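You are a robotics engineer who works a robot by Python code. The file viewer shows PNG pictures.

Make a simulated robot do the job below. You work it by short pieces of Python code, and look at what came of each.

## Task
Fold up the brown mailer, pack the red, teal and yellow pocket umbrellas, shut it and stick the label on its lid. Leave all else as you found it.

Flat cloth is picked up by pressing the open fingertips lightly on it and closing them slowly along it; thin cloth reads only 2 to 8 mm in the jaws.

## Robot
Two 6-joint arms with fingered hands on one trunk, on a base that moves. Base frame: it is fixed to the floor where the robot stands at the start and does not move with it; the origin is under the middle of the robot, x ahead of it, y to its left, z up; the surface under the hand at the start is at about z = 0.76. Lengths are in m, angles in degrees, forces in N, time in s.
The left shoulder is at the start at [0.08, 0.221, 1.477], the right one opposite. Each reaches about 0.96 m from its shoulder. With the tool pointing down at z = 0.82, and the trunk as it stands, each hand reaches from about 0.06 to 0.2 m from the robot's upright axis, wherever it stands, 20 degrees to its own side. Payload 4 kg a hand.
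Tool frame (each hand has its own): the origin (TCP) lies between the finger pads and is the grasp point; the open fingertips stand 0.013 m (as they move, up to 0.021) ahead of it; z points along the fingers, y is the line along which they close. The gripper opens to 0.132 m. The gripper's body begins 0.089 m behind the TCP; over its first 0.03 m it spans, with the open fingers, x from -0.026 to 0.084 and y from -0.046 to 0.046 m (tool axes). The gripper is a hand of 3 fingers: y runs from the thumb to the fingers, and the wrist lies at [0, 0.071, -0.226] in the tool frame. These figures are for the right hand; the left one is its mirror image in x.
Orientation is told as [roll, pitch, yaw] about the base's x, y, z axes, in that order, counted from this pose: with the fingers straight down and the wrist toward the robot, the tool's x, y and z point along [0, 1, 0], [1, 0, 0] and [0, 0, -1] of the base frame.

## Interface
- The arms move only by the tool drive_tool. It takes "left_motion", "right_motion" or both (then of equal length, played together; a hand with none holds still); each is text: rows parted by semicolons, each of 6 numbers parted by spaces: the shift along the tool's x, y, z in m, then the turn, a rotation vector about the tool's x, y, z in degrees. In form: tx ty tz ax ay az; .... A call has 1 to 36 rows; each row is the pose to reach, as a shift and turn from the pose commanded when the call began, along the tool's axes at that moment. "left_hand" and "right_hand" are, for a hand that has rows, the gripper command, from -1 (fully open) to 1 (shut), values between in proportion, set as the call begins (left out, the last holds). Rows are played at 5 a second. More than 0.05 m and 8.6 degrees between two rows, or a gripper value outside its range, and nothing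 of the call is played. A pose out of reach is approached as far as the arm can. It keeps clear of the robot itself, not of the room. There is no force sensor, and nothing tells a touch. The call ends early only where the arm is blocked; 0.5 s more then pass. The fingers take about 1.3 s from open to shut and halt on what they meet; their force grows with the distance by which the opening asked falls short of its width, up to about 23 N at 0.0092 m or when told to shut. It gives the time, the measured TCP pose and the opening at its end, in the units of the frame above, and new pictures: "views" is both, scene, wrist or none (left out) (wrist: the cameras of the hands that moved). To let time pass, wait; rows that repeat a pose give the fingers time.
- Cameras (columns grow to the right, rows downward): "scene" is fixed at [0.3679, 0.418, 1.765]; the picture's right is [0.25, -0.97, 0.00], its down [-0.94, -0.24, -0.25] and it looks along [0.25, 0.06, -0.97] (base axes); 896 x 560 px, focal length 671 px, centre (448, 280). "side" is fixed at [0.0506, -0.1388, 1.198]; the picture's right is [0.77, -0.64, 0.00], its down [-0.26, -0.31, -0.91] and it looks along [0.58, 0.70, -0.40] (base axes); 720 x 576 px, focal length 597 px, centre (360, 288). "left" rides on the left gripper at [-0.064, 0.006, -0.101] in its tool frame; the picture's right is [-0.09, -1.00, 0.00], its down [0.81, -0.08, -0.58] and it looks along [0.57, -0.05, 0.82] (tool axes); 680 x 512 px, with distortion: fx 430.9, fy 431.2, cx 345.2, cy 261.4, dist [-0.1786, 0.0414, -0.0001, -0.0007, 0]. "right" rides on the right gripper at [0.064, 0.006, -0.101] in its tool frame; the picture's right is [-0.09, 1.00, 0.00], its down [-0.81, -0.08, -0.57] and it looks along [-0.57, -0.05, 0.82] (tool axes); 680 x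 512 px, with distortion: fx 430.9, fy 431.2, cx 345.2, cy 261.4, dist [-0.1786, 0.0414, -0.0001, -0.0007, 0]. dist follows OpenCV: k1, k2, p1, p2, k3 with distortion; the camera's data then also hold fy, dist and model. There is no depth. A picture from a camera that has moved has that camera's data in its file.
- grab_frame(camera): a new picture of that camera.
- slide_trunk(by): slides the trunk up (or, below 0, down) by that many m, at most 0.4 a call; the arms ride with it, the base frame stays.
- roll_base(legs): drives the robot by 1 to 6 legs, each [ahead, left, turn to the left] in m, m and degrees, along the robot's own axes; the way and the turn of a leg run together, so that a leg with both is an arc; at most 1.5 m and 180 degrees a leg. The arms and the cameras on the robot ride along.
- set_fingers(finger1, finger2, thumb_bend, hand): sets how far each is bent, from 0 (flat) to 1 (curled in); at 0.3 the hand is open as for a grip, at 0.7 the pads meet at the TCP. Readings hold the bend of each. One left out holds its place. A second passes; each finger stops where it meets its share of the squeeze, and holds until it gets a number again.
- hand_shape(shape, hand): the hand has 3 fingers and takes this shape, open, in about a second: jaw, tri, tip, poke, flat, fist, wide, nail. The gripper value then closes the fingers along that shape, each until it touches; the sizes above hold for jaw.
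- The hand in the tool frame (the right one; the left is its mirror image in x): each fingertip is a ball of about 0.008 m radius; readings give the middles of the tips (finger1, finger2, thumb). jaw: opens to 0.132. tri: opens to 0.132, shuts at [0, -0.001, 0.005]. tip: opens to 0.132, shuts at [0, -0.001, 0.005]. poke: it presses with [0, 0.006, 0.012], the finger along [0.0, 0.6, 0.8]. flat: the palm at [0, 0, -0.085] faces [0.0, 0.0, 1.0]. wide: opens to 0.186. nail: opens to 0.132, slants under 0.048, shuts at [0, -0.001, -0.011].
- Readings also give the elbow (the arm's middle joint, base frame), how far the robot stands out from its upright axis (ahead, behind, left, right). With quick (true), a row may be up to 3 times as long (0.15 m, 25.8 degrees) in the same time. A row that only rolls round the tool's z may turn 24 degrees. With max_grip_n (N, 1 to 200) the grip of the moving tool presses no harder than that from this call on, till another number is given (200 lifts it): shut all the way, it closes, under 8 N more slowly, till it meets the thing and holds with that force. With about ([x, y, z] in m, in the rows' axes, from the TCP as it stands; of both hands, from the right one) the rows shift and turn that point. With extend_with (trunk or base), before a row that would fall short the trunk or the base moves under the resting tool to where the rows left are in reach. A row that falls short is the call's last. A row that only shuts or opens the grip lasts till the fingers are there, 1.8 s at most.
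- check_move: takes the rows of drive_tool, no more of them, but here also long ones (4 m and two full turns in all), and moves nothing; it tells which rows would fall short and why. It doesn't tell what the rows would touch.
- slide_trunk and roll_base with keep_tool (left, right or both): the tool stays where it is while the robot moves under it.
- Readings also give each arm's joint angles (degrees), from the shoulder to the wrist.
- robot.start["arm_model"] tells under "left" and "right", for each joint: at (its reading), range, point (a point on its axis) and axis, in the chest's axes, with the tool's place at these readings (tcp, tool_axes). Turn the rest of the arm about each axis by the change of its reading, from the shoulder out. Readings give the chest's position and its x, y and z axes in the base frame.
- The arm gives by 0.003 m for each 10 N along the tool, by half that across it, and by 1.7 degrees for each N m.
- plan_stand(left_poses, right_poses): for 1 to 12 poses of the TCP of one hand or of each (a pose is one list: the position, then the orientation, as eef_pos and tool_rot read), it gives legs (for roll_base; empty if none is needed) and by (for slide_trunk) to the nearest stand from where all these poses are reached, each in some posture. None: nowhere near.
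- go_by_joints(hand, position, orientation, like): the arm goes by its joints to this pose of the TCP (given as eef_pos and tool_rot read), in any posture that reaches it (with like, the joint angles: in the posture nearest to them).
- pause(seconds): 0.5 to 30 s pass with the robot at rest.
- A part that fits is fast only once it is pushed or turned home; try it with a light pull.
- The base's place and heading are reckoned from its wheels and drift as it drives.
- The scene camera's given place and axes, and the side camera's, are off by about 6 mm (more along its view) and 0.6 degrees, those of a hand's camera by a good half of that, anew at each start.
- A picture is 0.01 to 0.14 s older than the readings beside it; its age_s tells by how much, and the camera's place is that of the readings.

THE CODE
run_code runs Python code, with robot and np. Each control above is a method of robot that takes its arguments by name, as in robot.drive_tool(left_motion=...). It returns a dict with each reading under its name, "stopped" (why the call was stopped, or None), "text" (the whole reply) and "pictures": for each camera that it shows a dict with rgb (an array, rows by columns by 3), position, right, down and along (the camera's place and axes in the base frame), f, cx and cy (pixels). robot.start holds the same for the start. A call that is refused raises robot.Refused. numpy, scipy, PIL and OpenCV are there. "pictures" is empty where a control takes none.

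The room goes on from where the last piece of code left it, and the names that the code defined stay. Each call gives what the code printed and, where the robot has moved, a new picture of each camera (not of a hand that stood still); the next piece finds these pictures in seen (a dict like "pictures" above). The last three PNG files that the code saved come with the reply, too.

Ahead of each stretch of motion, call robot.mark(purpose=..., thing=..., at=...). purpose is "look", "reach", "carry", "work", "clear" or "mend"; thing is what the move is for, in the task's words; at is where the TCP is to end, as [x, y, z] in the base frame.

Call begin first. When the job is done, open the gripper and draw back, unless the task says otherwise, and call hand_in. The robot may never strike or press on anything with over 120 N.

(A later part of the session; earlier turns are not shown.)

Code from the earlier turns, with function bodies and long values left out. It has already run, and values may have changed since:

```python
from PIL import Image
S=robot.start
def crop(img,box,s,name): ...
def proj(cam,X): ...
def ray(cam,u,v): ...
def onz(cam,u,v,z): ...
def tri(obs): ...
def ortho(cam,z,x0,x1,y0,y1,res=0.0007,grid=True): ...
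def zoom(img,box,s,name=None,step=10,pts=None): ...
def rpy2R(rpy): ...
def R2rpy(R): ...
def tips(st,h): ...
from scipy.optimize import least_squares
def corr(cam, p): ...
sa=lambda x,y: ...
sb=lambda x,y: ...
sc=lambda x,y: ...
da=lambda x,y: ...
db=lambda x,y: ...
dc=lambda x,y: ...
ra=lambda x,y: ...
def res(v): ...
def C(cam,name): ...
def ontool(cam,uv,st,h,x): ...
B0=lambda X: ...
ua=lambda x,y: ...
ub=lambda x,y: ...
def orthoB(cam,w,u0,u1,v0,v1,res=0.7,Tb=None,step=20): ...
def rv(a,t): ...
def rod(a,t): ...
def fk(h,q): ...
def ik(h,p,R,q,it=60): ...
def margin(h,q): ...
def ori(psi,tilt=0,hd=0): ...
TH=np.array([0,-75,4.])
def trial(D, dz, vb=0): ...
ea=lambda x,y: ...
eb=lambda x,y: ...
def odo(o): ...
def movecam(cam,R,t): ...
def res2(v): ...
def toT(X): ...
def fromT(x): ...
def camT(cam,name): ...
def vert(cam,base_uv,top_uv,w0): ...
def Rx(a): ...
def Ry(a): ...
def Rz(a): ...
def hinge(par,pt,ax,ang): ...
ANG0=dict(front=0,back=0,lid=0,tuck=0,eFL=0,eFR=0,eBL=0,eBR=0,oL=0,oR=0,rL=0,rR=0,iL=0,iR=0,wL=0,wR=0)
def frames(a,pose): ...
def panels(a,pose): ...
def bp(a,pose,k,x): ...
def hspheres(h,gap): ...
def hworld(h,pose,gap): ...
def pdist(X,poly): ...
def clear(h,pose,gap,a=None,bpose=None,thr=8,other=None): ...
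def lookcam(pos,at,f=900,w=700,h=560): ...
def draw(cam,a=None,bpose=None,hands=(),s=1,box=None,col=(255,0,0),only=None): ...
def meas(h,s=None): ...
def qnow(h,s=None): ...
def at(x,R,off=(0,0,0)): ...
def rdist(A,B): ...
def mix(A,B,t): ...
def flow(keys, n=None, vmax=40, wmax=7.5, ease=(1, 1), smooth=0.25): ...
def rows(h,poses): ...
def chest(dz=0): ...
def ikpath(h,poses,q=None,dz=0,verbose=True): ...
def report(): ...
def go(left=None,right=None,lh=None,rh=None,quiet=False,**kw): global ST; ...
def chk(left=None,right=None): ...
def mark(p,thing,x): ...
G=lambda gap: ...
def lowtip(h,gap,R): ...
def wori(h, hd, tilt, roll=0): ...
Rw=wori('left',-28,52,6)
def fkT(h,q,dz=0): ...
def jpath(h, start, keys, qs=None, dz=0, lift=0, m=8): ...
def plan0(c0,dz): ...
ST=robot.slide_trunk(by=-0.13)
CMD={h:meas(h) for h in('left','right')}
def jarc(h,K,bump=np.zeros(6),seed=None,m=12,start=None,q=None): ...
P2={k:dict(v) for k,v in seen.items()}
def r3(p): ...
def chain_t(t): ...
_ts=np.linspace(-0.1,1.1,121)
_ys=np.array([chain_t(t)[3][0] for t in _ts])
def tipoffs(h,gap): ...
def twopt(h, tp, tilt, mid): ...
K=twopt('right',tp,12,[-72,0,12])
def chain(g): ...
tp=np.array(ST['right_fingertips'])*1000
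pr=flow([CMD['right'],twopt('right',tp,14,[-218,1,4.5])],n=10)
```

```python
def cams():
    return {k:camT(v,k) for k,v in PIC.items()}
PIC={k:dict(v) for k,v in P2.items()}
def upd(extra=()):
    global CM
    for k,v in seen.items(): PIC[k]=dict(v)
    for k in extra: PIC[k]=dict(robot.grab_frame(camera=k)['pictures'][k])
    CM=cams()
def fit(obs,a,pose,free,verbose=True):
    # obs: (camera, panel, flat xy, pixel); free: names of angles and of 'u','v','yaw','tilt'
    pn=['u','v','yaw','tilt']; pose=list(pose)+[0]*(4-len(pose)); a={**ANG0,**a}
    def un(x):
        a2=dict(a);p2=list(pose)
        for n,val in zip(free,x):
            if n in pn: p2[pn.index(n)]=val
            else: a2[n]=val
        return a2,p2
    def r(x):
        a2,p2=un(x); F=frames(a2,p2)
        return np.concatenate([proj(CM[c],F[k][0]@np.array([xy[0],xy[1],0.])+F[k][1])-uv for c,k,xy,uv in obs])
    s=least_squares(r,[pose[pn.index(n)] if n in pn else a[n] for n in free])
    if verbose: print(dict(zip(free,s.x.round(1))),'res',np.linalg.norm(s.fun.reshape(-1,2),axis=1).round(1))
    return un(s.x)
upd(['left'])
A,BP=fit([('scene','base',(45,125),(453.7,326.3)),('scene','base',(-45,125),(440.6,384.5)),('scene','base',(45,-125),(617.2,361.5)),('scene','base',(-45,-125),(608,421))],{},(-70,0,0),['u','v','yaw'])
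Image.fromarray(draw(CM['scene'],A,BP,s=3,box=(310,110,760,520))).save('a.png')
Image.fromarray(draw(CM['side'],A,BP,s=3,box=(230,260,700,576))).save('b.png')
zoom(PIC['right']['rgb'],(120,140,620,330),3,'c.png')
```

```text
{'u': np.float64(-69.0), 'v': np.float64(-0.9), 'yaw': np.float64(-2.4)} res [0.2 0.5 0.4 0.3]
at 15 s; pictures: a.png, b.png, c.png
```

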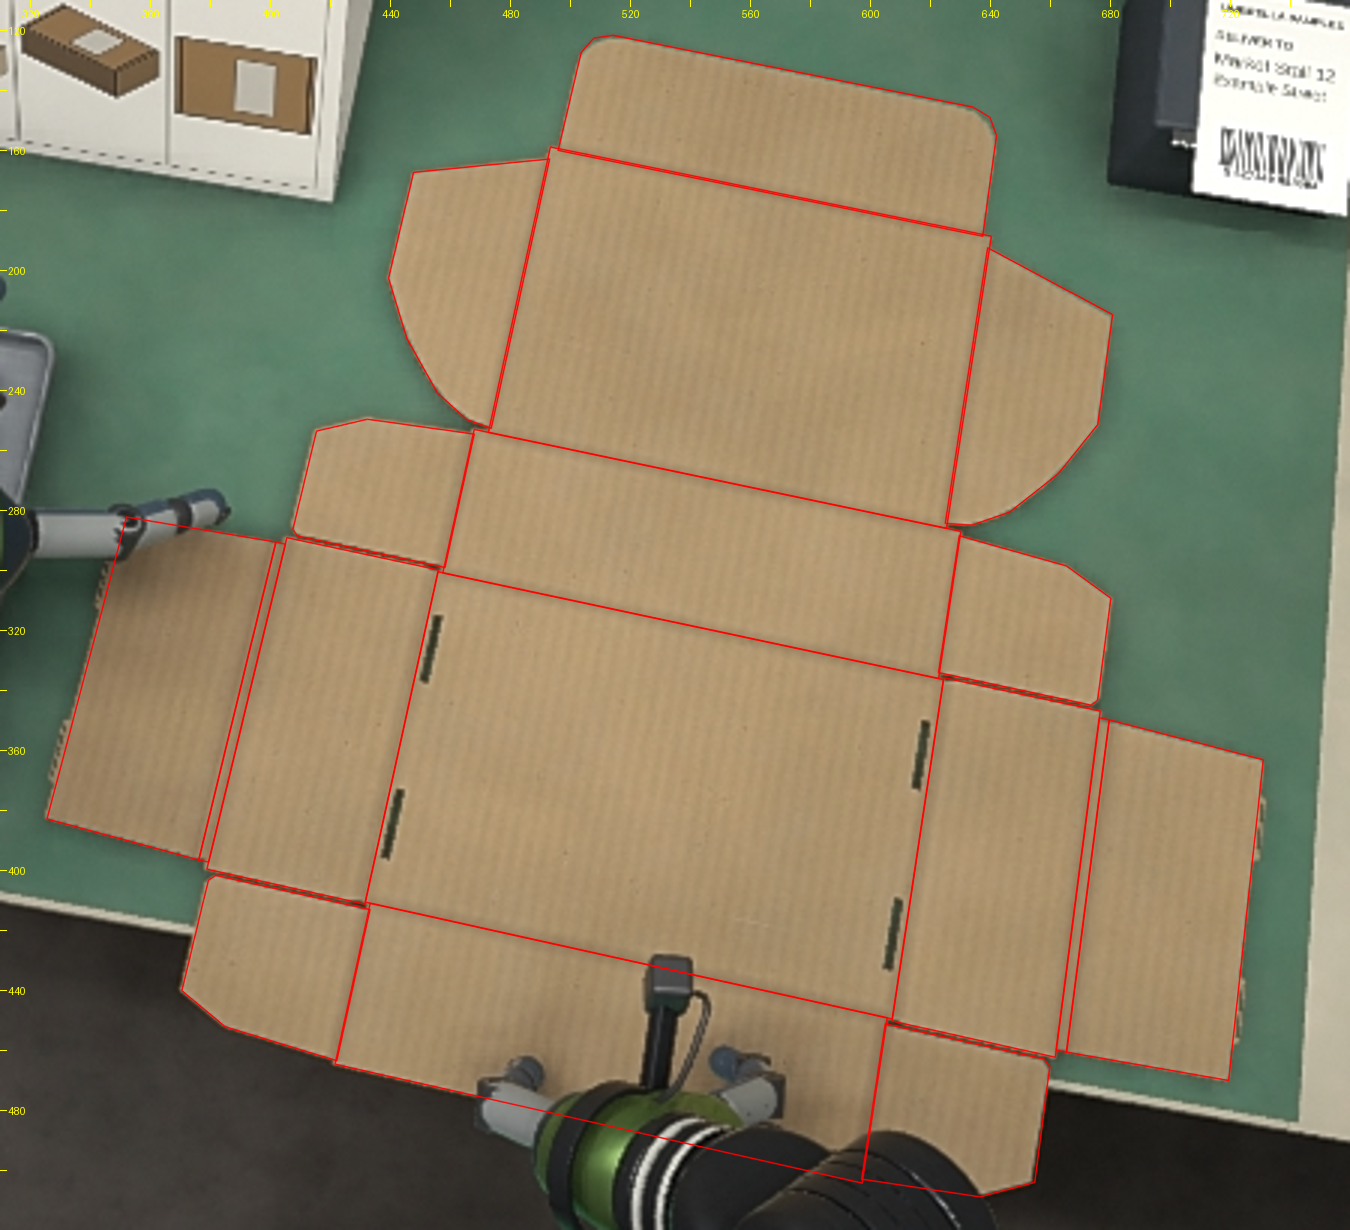

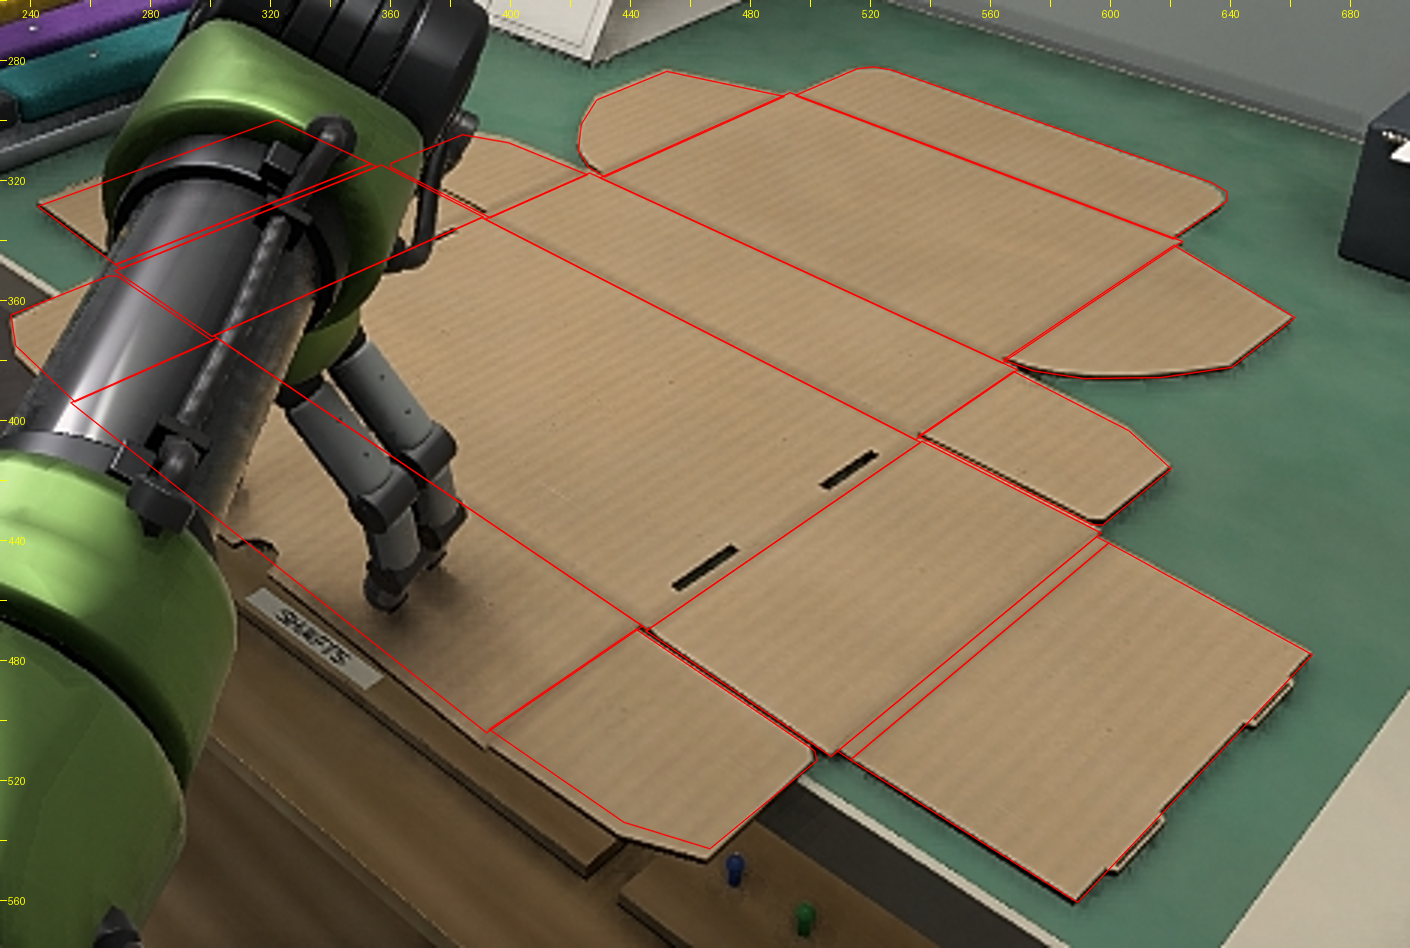

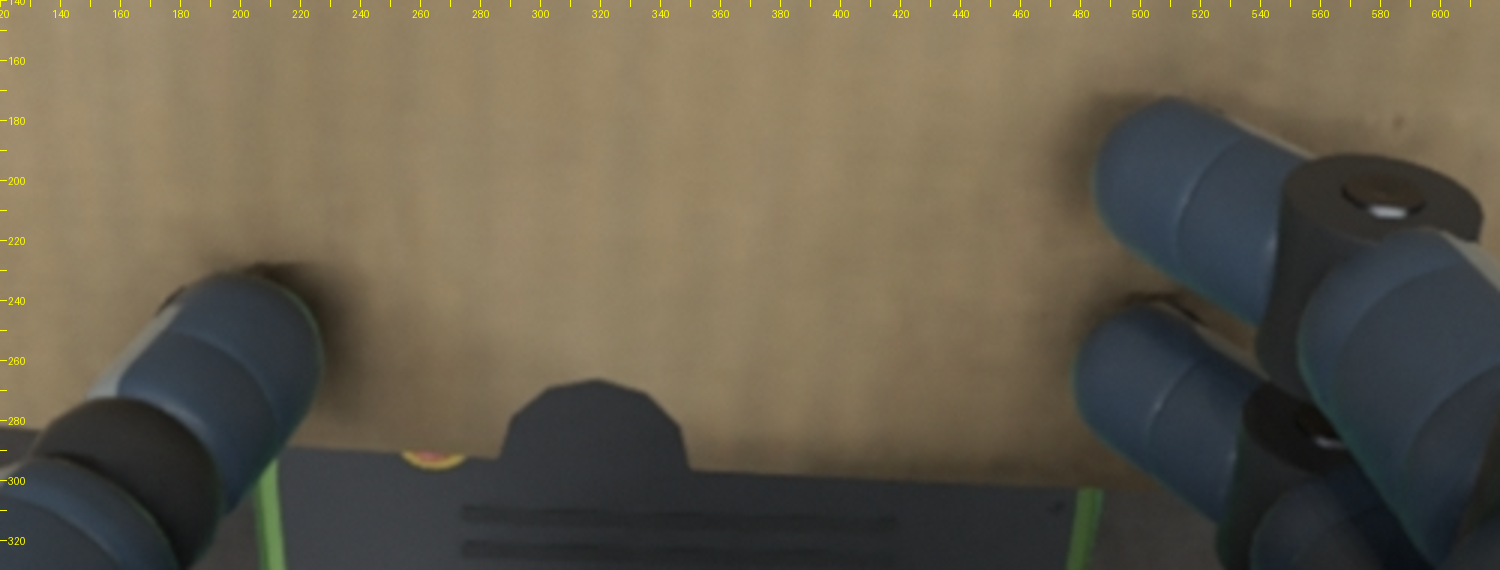

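```python
tpo=np.array(S['right_fingertips'])*1000
def yawp(K,a,c): R=Rz(a); c=np.array(c,float); return R@(K[0]-c)+c,R@K[1]
K=yawp(twopt('right',tpo,2,[-70,0,5]),-2.4,[-70,0,0])
pr=flow([CMD['right'],(CMD['right'][0]+[15,0,22],CMD['right'][1]),(K[0]+[-8,0,26],K[1]),K],n=10,smooth=0.1); ikpath('right',pr)
print(np.array([p[0] for p in pr]).round(0))
mark('reach','brown mailer',K[0])
go(right=pr,rh=-1); print(ST['right_fingertips'])
```

```text
right 10 rows; end q [-21.  16.  80.  37. -82. 106.] margins [ 74.  56.  36. 127.  30.  63.] min|q6| 74 step 6 err 0.0001 elbow [-392. -187.  237.]
[[-208.    1.   18.]
 [-198.    1.   29.]
 [-177.    0.   33.]
 [-157.    0.   34.]
 [-136.    0.   34.]
 [-115.    0.   35.]
 [ -94.    0.   35.]
 [ -74.   -0.   32.]
 [ -66.   -0.   18.]
 [ -64.   -0.   10.]]
left tcp [ 53.7 305.9  70.4] off [-2.8  0.8  1.8] rot off 0.3 gap 131.8 q [  29.   21.   70.   58. -103.   16.] tips [[101.9, 361.8, 82.3], [90.3, 371.3, 63.8], [17.9, 240.2, 61.7]]
right tcp [-65.4  -0.5  11.9] off [-1.6 -0.4  2.3] rot off 0.2 gap 131.2 q [-21.  16.  81.  37. -83. 106.] tips [[-49.7, -73.6, 7.8], [-73.7, -74.6, 6.4], [-68.5, 75.2, 7.6]]
t 17.5 stopped None chest z 1.348
[[0.0123, 0.0737, 0.0049], [-0.0118, 0.0737, 0.0055], [0.0001, -0.0757, 0.0039]]
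at 18 s; pictures: scene, right, side
```

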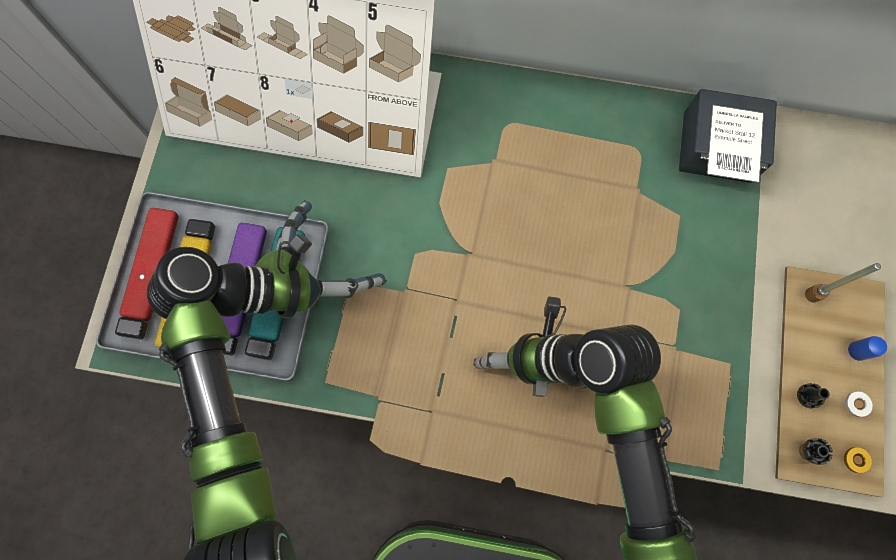

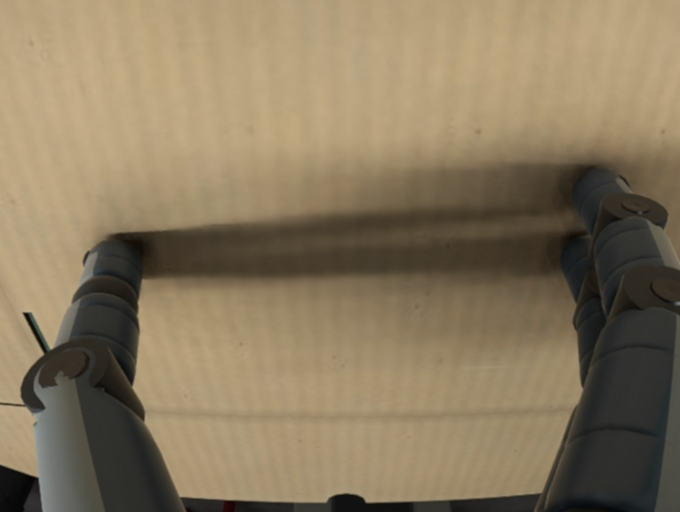

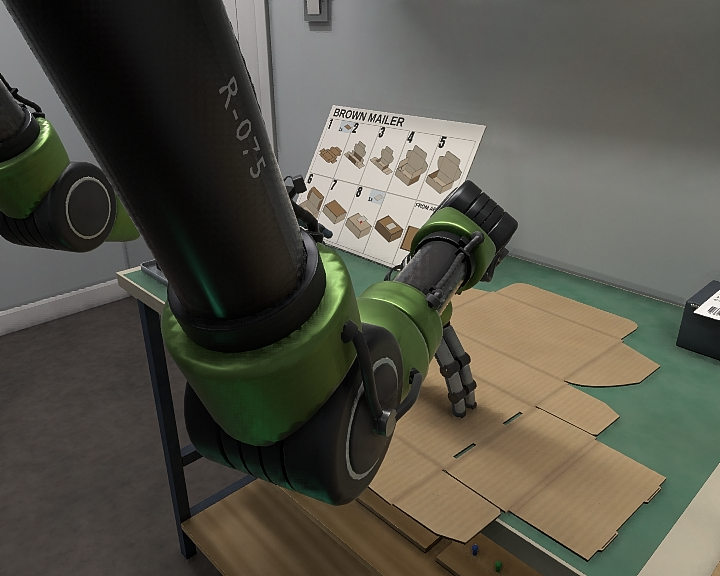

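```python
K1=yawp(twopt('right',tpo,2,[-71,0,2.5]),-2.4,[-71,0,0]); K2=twopt('right',tpo,2,[-150,0,2.8])
pr=[K1]+flow([K1,K2],n=8); ikpath('right',pr)
mark('work','brown mailer',K2[0])
go(right=pr); print(ST['right_fingertips'])
```

```text
right 9 rows; end q [-24.   5.  94.  37. -84. 109.] margins [ 83.  71.  53. 127.  31.  63.] min|q6| 82 step 2 err 0.0000 elbow [-460. -208.  216.]
left tcp [ 54.5 304.1  69.8] off [-2.  -1.   1.2] rot off 0.4 gap 131.8 q [  29.   21.   70.   58. -103.   16.] tips [[102.6, 360.1, 81.6], [91.0, 369.5, 63.1], [18.7, 238.3, 61.2]]
right tcp [-138.9   -0.6   13.1] off [ 4.9 -0.9  5.7] rot off 0.5 gap 131.9 q [-24.   5.  95.  37. -84. 109.] tips [[-120.7, -73.2, 8.9], [-144.7, -75.0, 7.3], [-144.5, 74.9, 9.1]]
t 19.8 stopped None chest z 1.3484
[[0.0123, 0.0737, 0.0049], [-0.0118, 0.0737, 0.0055], [0.0001, -0.0757, 0.0039]]
at 20 s; pictures: scene, right, side
```

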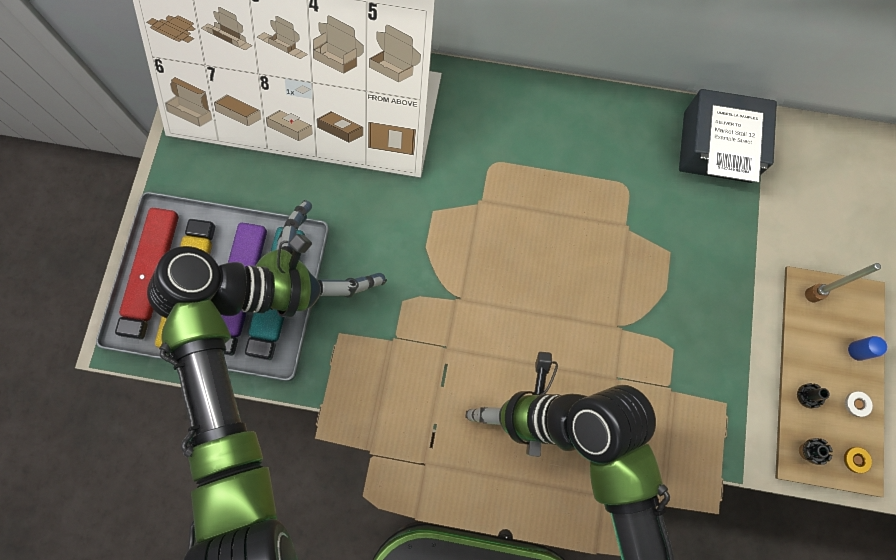

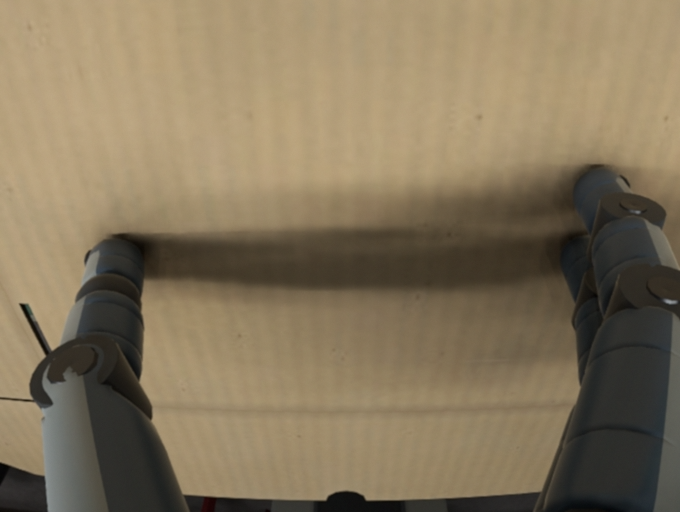

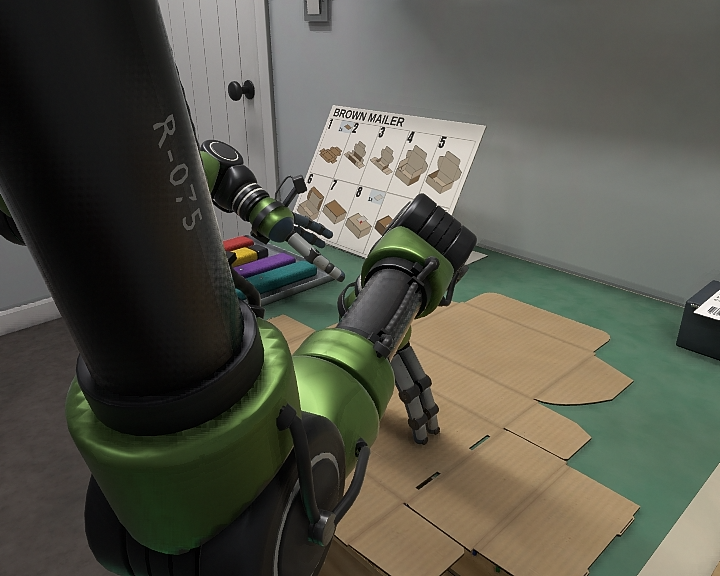

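```python
upd()
A,BP=fit([('scene','base',(45,125),(444.3,375.3)),('scene','base',(-45,125),(433.3,436)),('scene','lid',(329,-120.5),(629,226)),('scene','wL',(298.5,189.7),(433,211.5)),('scene','iR',(79,-293),(726.7,403.5)),('scene','iL',(79,293),(337.5,333.5))],{},(-147,0,0),['u','v','yaw'])
Image.fromarray(draw(CM['scene'],A,BP,s=3,box=(300,150,750,560))).save('a.png')
Image.fromarray(draw(CM['side'],A,BP,s=3,box=(230,260,700,576))).save('b.png')
Image.fromarray(draw(CM['right'],A,BP,s=2)).save('c.png')
```

```text
{'u': np.float64(-140.6), 'v': np.float64(-0.8), 'yaw': np.float64(-0.4)} res [0.3 0.6 0.2 0.8 0.2 1.2]
at 20 s; pictures: a.png, b.png, c.png
```

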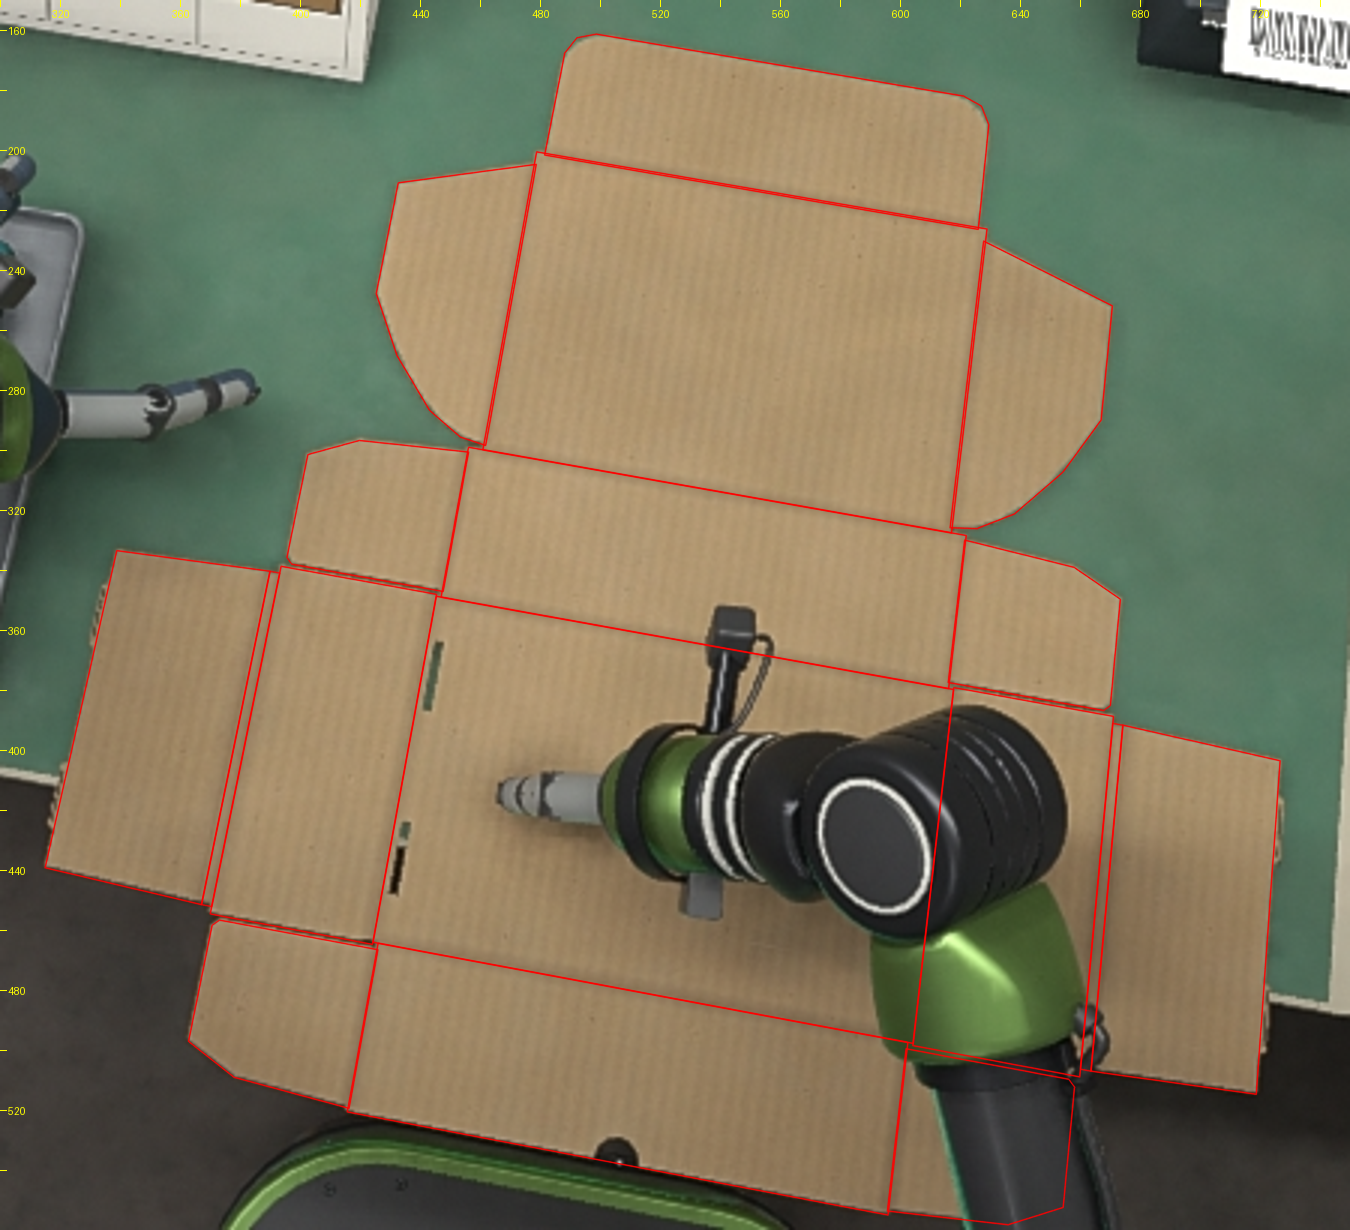

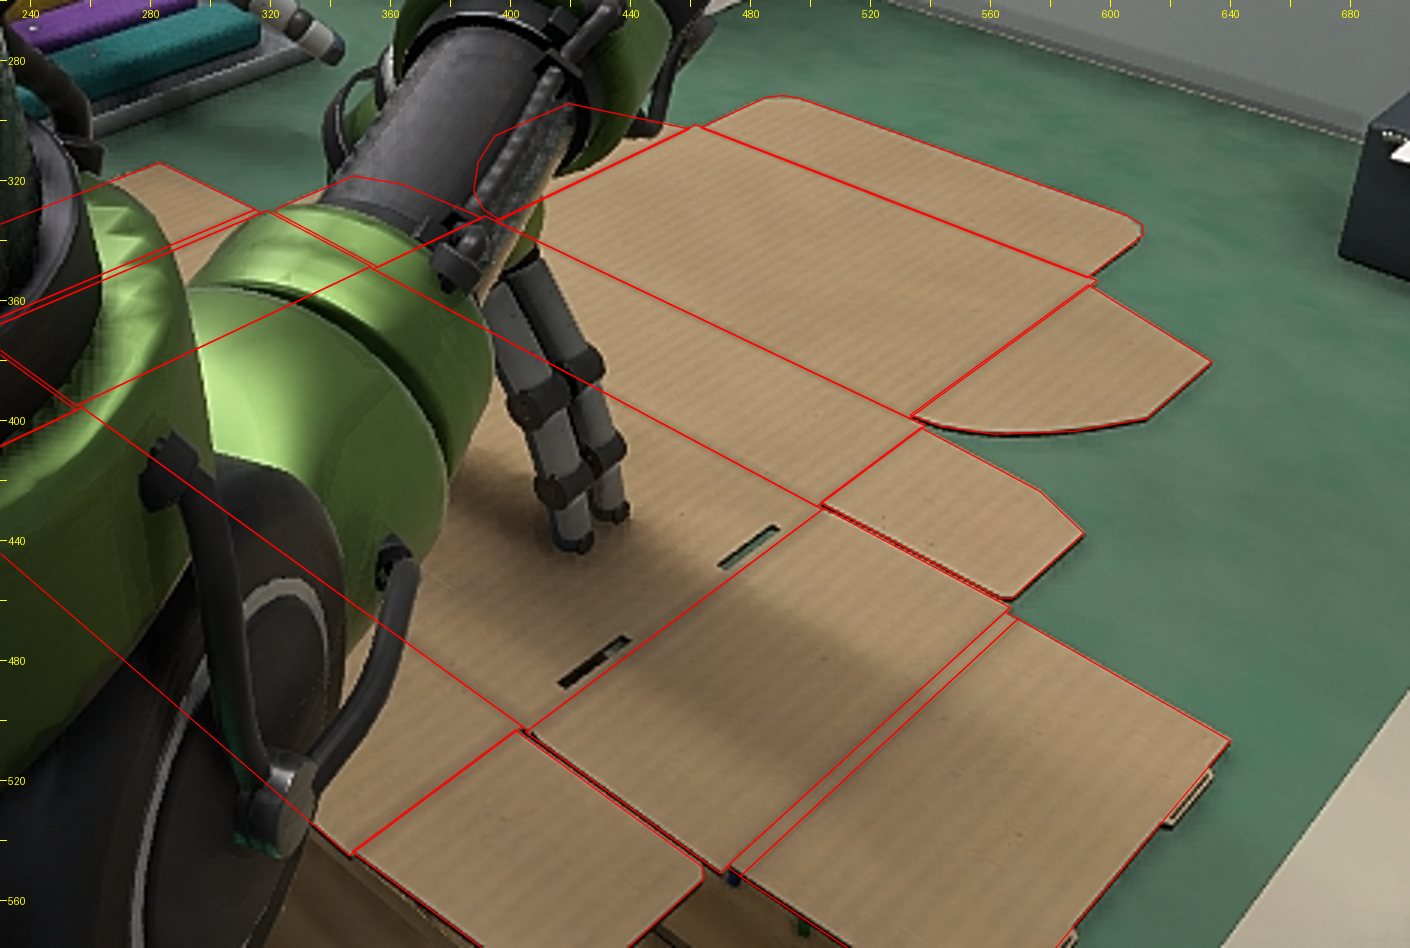

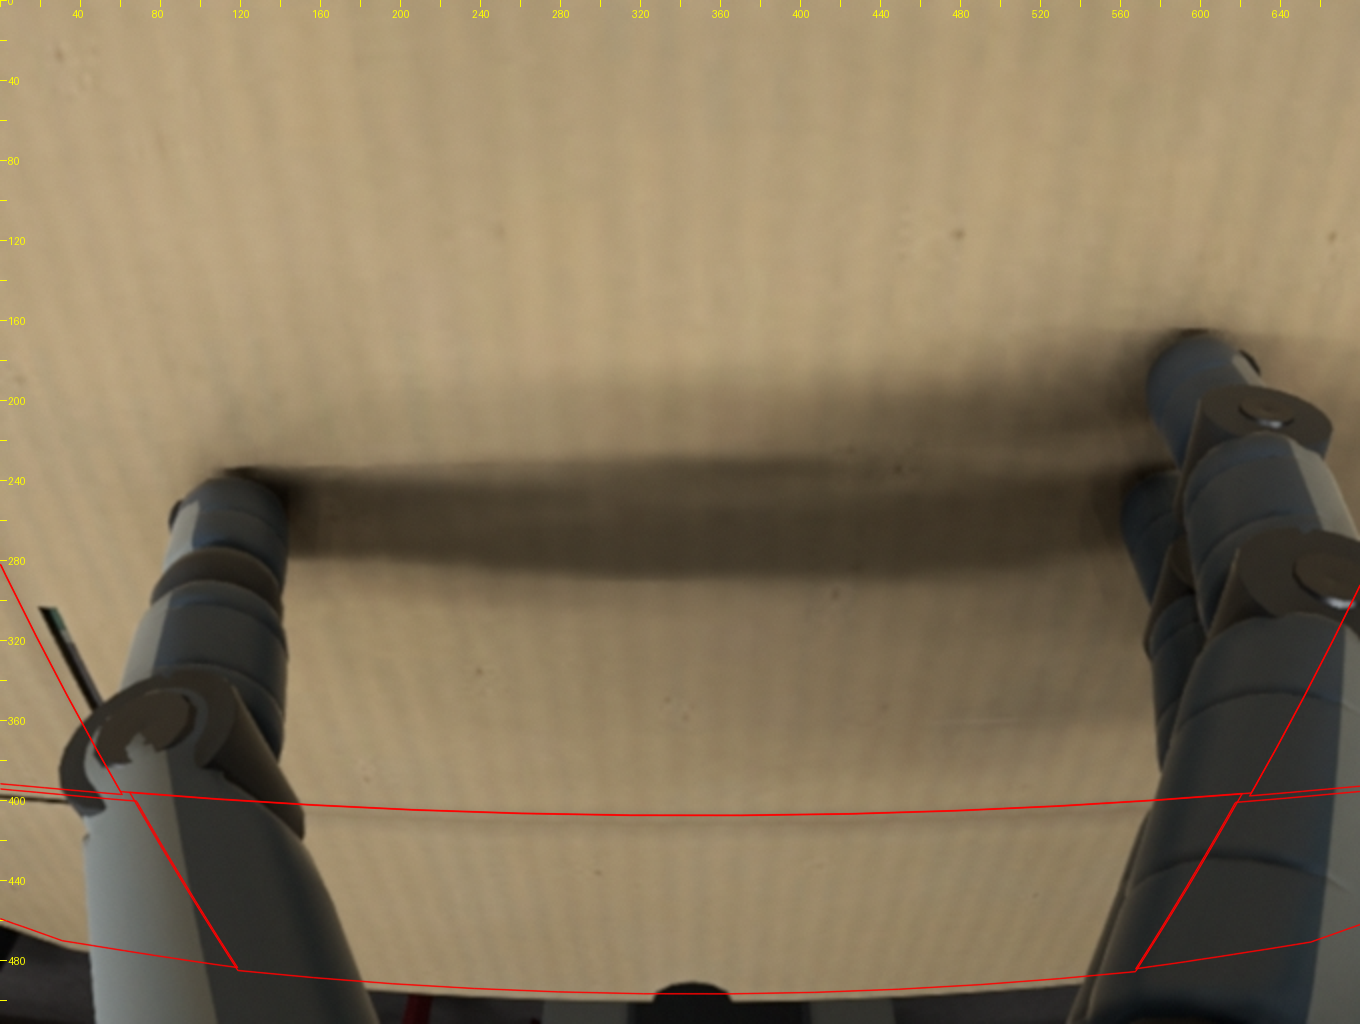

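```python
def lever(th,ub=-37,press=3.0):
    c,s=np.cos(np.radians(th)),np.sin(np.radians(th)); return twopt('right',tpo,th+8,[-177.5+ub*c-9.3*s,0,-1.8+ub*s+9.3*c-press])
c=CMD['right']
pr=flow([c,(c[0]+[2,0,20],c[1]),lever(0,press=-14),lever(0,press=0)],n=8,smooth=0.08,ease=(1,0))+[lever(5),lever(10),lever(14),lever(16)]
ikpath('right',pr); print(np.array([p[0] for p in pr]).round(0)); chk(right=pr)
mark('work','brown mailer',pr[-1][0])
go(right=pr)
```

```text
right 12 rows; end q [-37. -15. 110.  25. -59. 107.] margins [ 70.  51.  37. 127.  30.  59.] min|q6| 59 step 6 err 0.0000 elbow [-575. -275.  214.]
[[-143.    0.   13.]
 [-144.    0.   22.]
 [-155.    0.   27.]
 [-167.    0.   27.]
 [-180.    0.   27.]
 [-192.    0.   27.]
 [-204.    0.   24.]
 [-209.    0.   13.]
 [-210.    0.    7.]
 [-211.    0.    4.]
 [-211.    0.    2.]
 [-212.    0.    1.]]
every row is in reach
right fingertips at the last pose, as now bent (base frame): [[0.403, 0.237, 0.766], [0.381, 0.233, 0.756], [0.369, 0.383, 0.756]]
left tcp [ 54.3 303.9  70.1] off [-2.2 -1.2  1.5] rot off 0.4 gap 131.8 q [  29.   21.   69.   58. -103.   16.] tips [[102.4, 359.9, 81.9], [90.8, 369.3, 63.4], [18.5, 238.1, 61.5]]
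right tcp [-213.2   -2.3    3.9] off [-1.6 -2.5  3.3] rot off 0.2 gap 131.8 q [-37. -16. 112.  25. -59. 106.] tips [[-194.4, -74.7, 6.9], [-215.9, -78.9, -3.6], [-218.2, 71.8, -2.5]]
t 22.8 stopped None chest z 1.3474
at 23 s; pictures: scene, right, side
```

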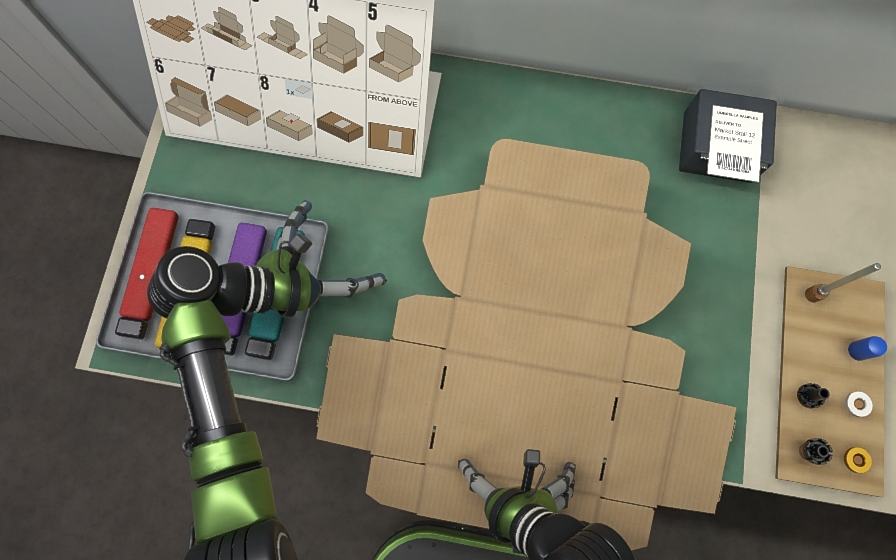

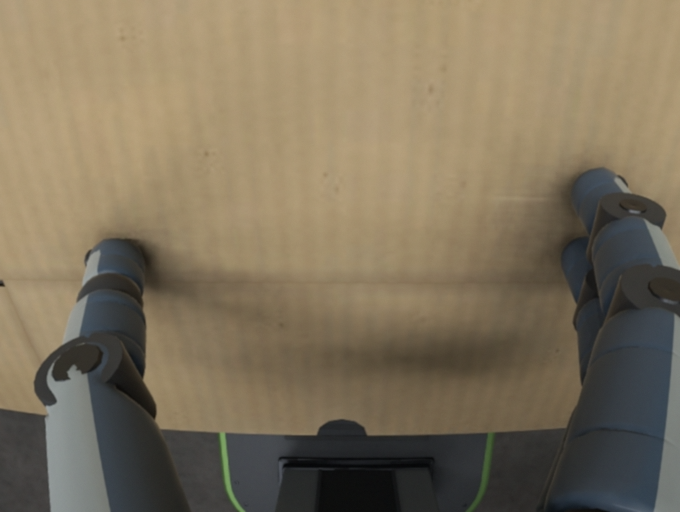

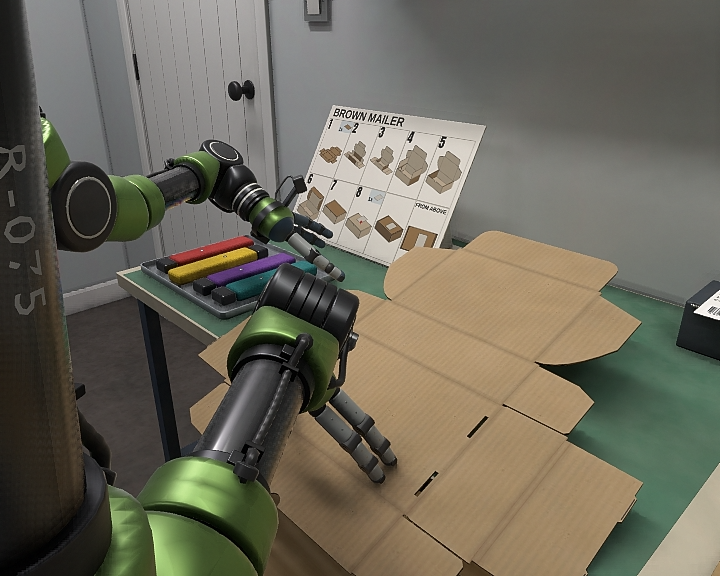

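```python
upd(['left'])
obs=[('scene','base',(45,125),(443,377.5)),('scene','base',(-45,125),(432.6,437.5)),('scene','base',(45,-125),(614.7,409)),('scene','base',(-45,-125),(603,469.5)),
('scene','lid',(329,-120.5),(647,213.5)),('scene','wL',(298.5,189.7),(429,198)),('scene','wR',(298.5,-189.7),(690.3,243.3)),('side','wR',(298.5,-189.7),(641.5,322)),('side','wR',(236,-189.7),(618,350)),('side','lid',(329,-120.5),(602,293)),
('side','eBR',(145,-208),(594,402)),('side','base',(45,-125),(478,426.5)),('side','base',(-45,-125),(427,483)),('side','back',(163.5,-121),(537,363))]
A,BP=fit(obs,{},list(BP[:3])+[16],['u','v','yaw','tilt','back','lid'])
Image.fromarray(draw(CM['side'],A,BP,s=2.5,box=(170,200,700,576))).save('a.png')
Image.fromarray(draw(CM['left'],A,BP,s=2)).save('b.png')
print({k:panels(A,BP)[k].round(0).tolist() for k in('wL','eBL')})
```

```text
{'u': np.float64(-141.8), 'v': np.float64(-0.8), 'yaw': np.float64(-0.4), 'tilt': np.float64(18.9), 'back': np.float64(-4.4), 'lid': np.float64(0.3)} res [0.3 0.2 0.3 0.4 0.6 0.9 1.2 0.8 0.1 0.4 0.4 0.3 1.1 2.9]
{'wL': [[15.0, 118.0, 60.0], [17.0, 131.0, 60.0], [28.0, 149.0, 63.0], [53.0, 171.0, 70.0], [83.0, 187.0, 78.0], [144.0, 187.0, 94.0], [166.0, 116.0, 100.0]], 'eBL': [[-60.0, 126.0, 40.0], [-60.0, 204.0, 40.0], [-57.0, 207.0, 41.0], [-4.0, 206.0, 55.0], [7.0, 182.0, 58.0], [11.0, 126.0, 58.0]]}
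at 23 s; pictures: a.png, b.png
```

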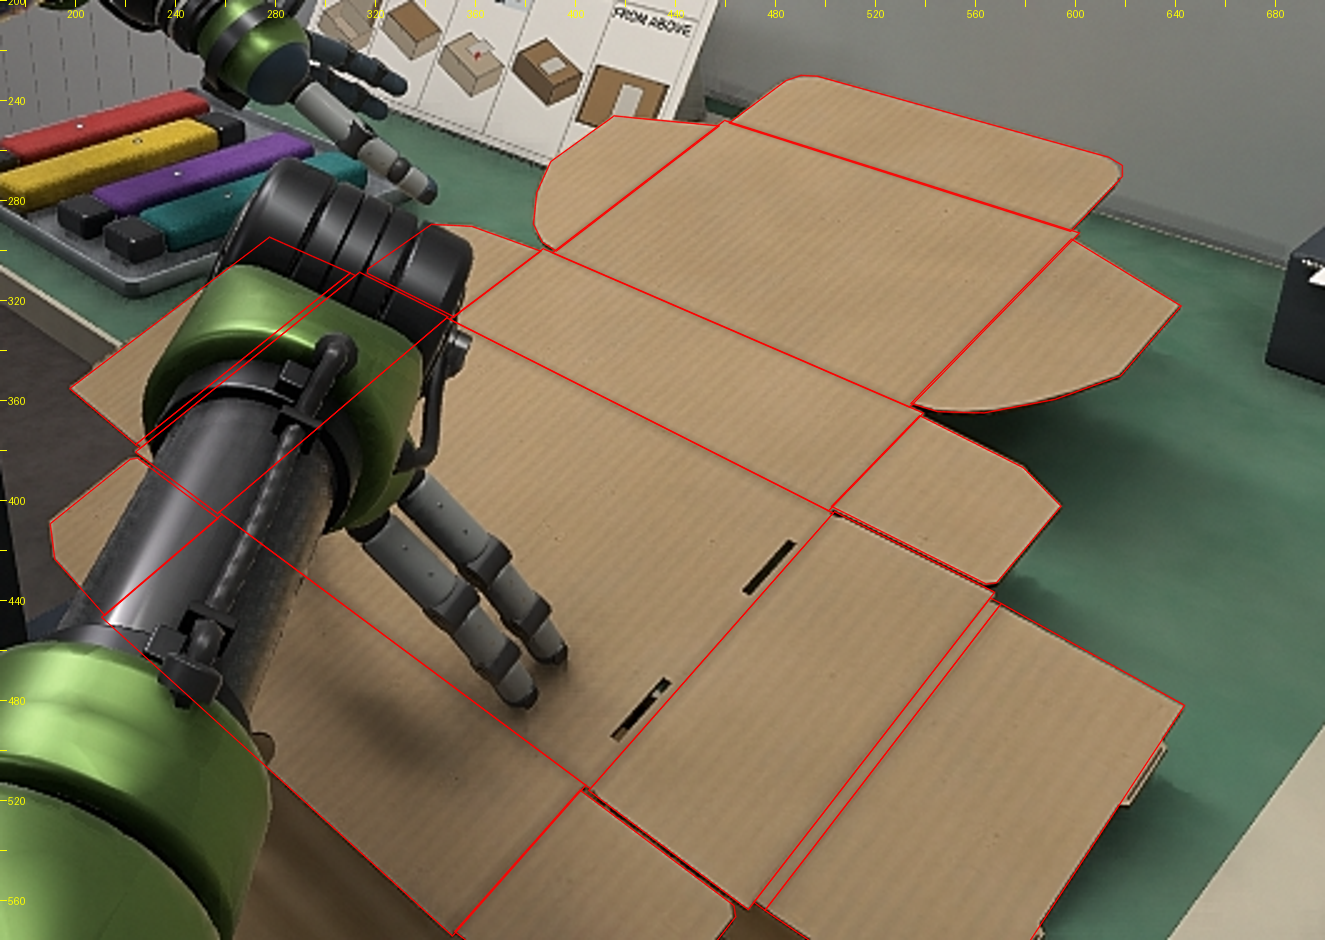

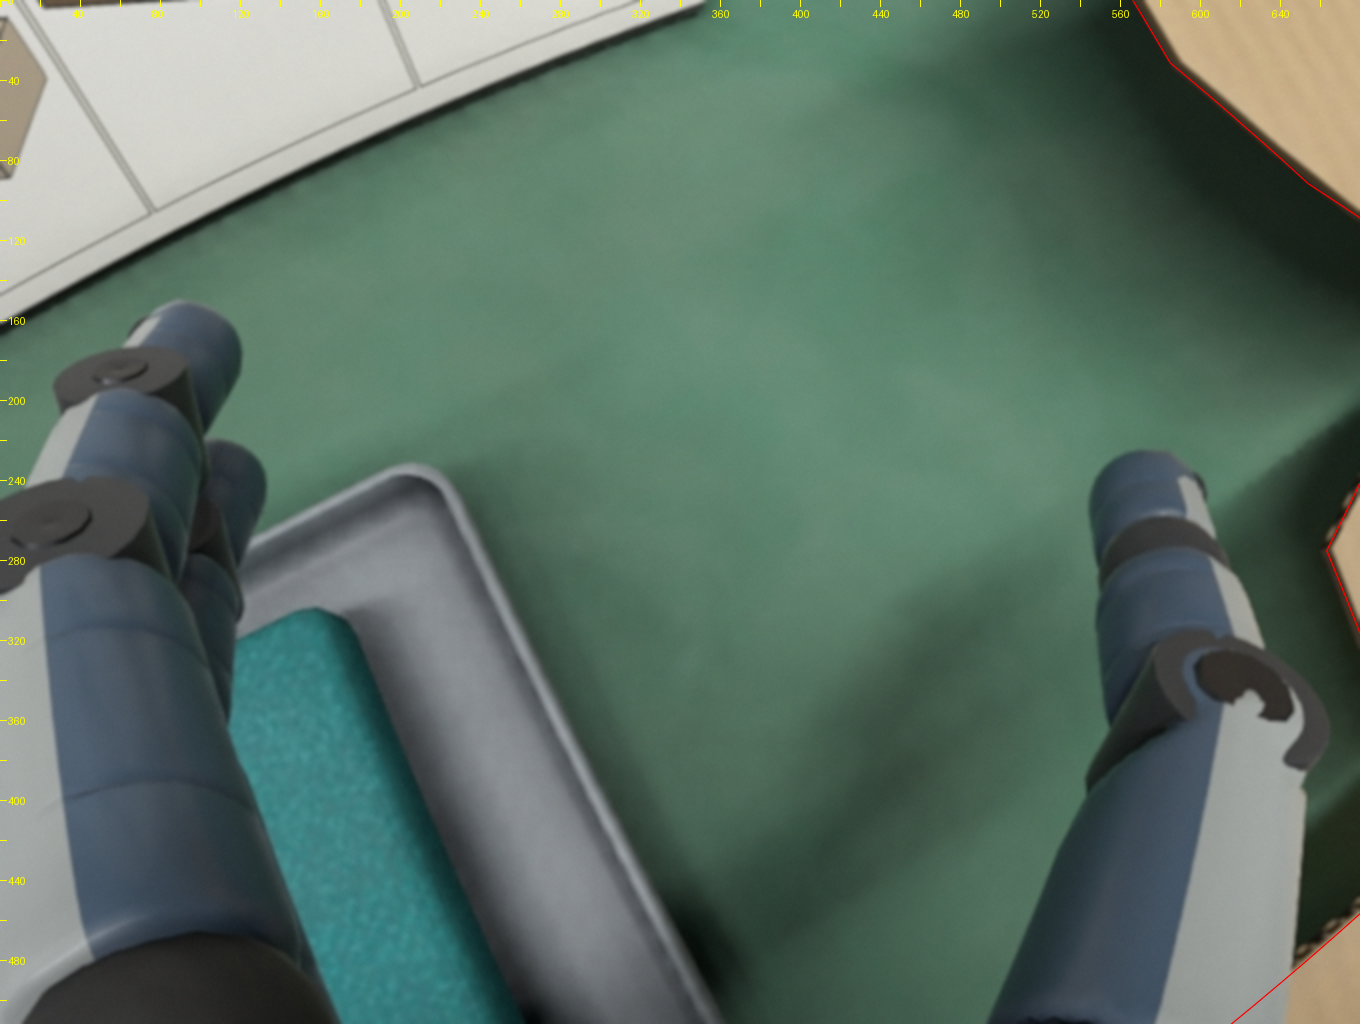

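```python
Rw2=wori('left',-28,60,6)
ent=[CMD['left'],at([62,215,36],mix((0,Rw),(0,Rw2),.7)[1],TH),at([100,150,32],Rw2,TH)]
pe=flow(ent,n=7); Q=ikpath('left',pe)
for p in pe: print(clear('left',p,132,A,BP,thr=16))
BF=list(BP[:3])+[0]
def arcL(al,r,v=150,R=None): return at([BF[0]+85+r*np.cos(np.radians(al)),v,r*np.sin(np.radians(al))],Rw2 if R is None else R,TH)
def touchang(h,pose,gap,name,a,bpose,lo,hi,pan):
    n,c,r=hworld(h,pose,gap)
    for x in np.arange(hi,lo,-1.):
        P_=panels({**a,name:x},bpose)
        if min((pdist(c,P_[k])-r-0.9).min() for k in pan)<0: return x
keys=[(12,162),(25,163),(45,160),(65,155),(85,150),(100,147),(115,145),(122,145)]
pa=[arcL(*k) for k in keys]; ikpath('left',flow(pa),q=Q[-1])
Hh=twopt('right',tpo,58,[BF[0]+25,0,5]); ikpath('right',flow([CMD['right'],Hh]))
print('holder',clear('right',Hh,132,{},BF,thr=10))
for k,p in zip(keys,pa):
    x=touchang('left',p,132,'back',{},BF,0,k[0]+35,['wL','lid','eBL','back'])
    print(k,x,clear('left',p,132,{'back':x},BF,thr=10,other=(Hh,132)),'||',clear('right',Hh,132,{'back':x},BF,thr=15))
```

```text
left 7 rows; end q [ 18.  31.  44.  64. -84.   3.] margins [ 79.  89.  42. 100.  14. 159.] min|q6| 84 step 6 err 0.0000 elbow [-307.  271.  284.]




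wL/th:16
wL/th:7
wL/th:3
left 10 rows; end q [  31.   -7.  111.   66. -107.   23.] margins [ 76.  59.  36.  97.   8. 144.] min|q6| 86 step 11 err 0.0000 elbow [-531.  198.  209.]
right 7 rows; end q [-38. -15.  98.  21. -22.  86.] margins [ 69.  50.  37. 140.  59.  66.] min|q6| 22 step 7 err 0.0000 elbow [-573. -273.  213.]
holder base/thtip:-4 base/f2tip:-4 base/th:-2 base/f2:-2 table/thtip:-2 table/f2tip:-1 table/th:1 table/f2:1
(12, 162) 31.0 wL/th:0 || base/thtip:-4 base/f2tip:-4 base/th:-2 base/f2:-2 table/thtip:-2 table/f2tip:-1 table/th:1 table/f2:1
(25, 163) 46.0 wL/th:-2 || base/thtip:-4 base/f2tip:-4 base/th:-2 base/f2:-2 table/thtip:-2 table/f2tip:-1 table/th:1 table/f2:1
(45, 160) 66.0 wL/th:-1 || base/thtip:-4 base/f2tip:-4 base/th:-2 base/f2:-2 table/thtip:-2 table/f2tip:-1 table/th:1 table/f2:1
(65, 155) 84.0 wL/th:-1 || base/thtip:-4 base/f2tip:-4 base/th:-2 base/f2:-2 table/thtip:-2 table/f2tip:-1 table/th:1 table/f2:1
(85, 150) 101.0 wL/th:-1 || base/thtip:-4 base/f2tip:-4 base/th:-2 base/f2:-2 table/thtip:-2 table/f2tip:-1 table/th:1 table/f2:1
(100, 147) 113.0 wL/th:0 || base/thtip:-4 base/f2tip:-4 base/th:-2 base/f2:-2 table/thtip:-2 table/f2tip:-1 table/th:1 table/f2:1
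(115, 145) 124.0 wL/th:-2 || base/thtip:-4 base/f2tip:-4 base/th:-2 base/f2:-2 back/f1tip:15 lid/cam:0 table/thtip:-2 table/f2tip:-1 table/th:1 table/f2:1
(122, 145) 130.0 wL/th:-1 || base/thtip:-4 base/f2tip:-4 base/th:-2 base/f2:-2 back/f1tip:10 back/f1:11 lid/cam:-19 table/thtip:-2 table/f2tip:-1 table/th:1 table/f2:1
at 23 s; pictures: none, as the robot has not moved
```

```python
mark('reach','brown mailer lid',pe[-1][0]); go(left=pe)
```

```text
left tcp [133.8 213.6  45.7] off [-1.6 -2.1  4.9] rot off 0.2 gap 131.8 q [ 18.  29.  49.  64. -85.   4.] tips [[180.8, 270.0, 60.0], [171.7, 278.3, 39.6], [98.6, 147.6, 36.7]]
right tcp [-213.2   -2.4    3.8] off [-1.6 -2.6  3.2] rot off 0.1 gap 131.9 q [-37. -16. 112.  25. -59. 107.] tips [[-194.5, -74.8, 7.0], [-215.5, -77.3, -4.1], [-218.2, 71.7, -2.9]]
t 24.9 stopped None chest z 1.3474
at 25 s; pictures: scene, left, side
```

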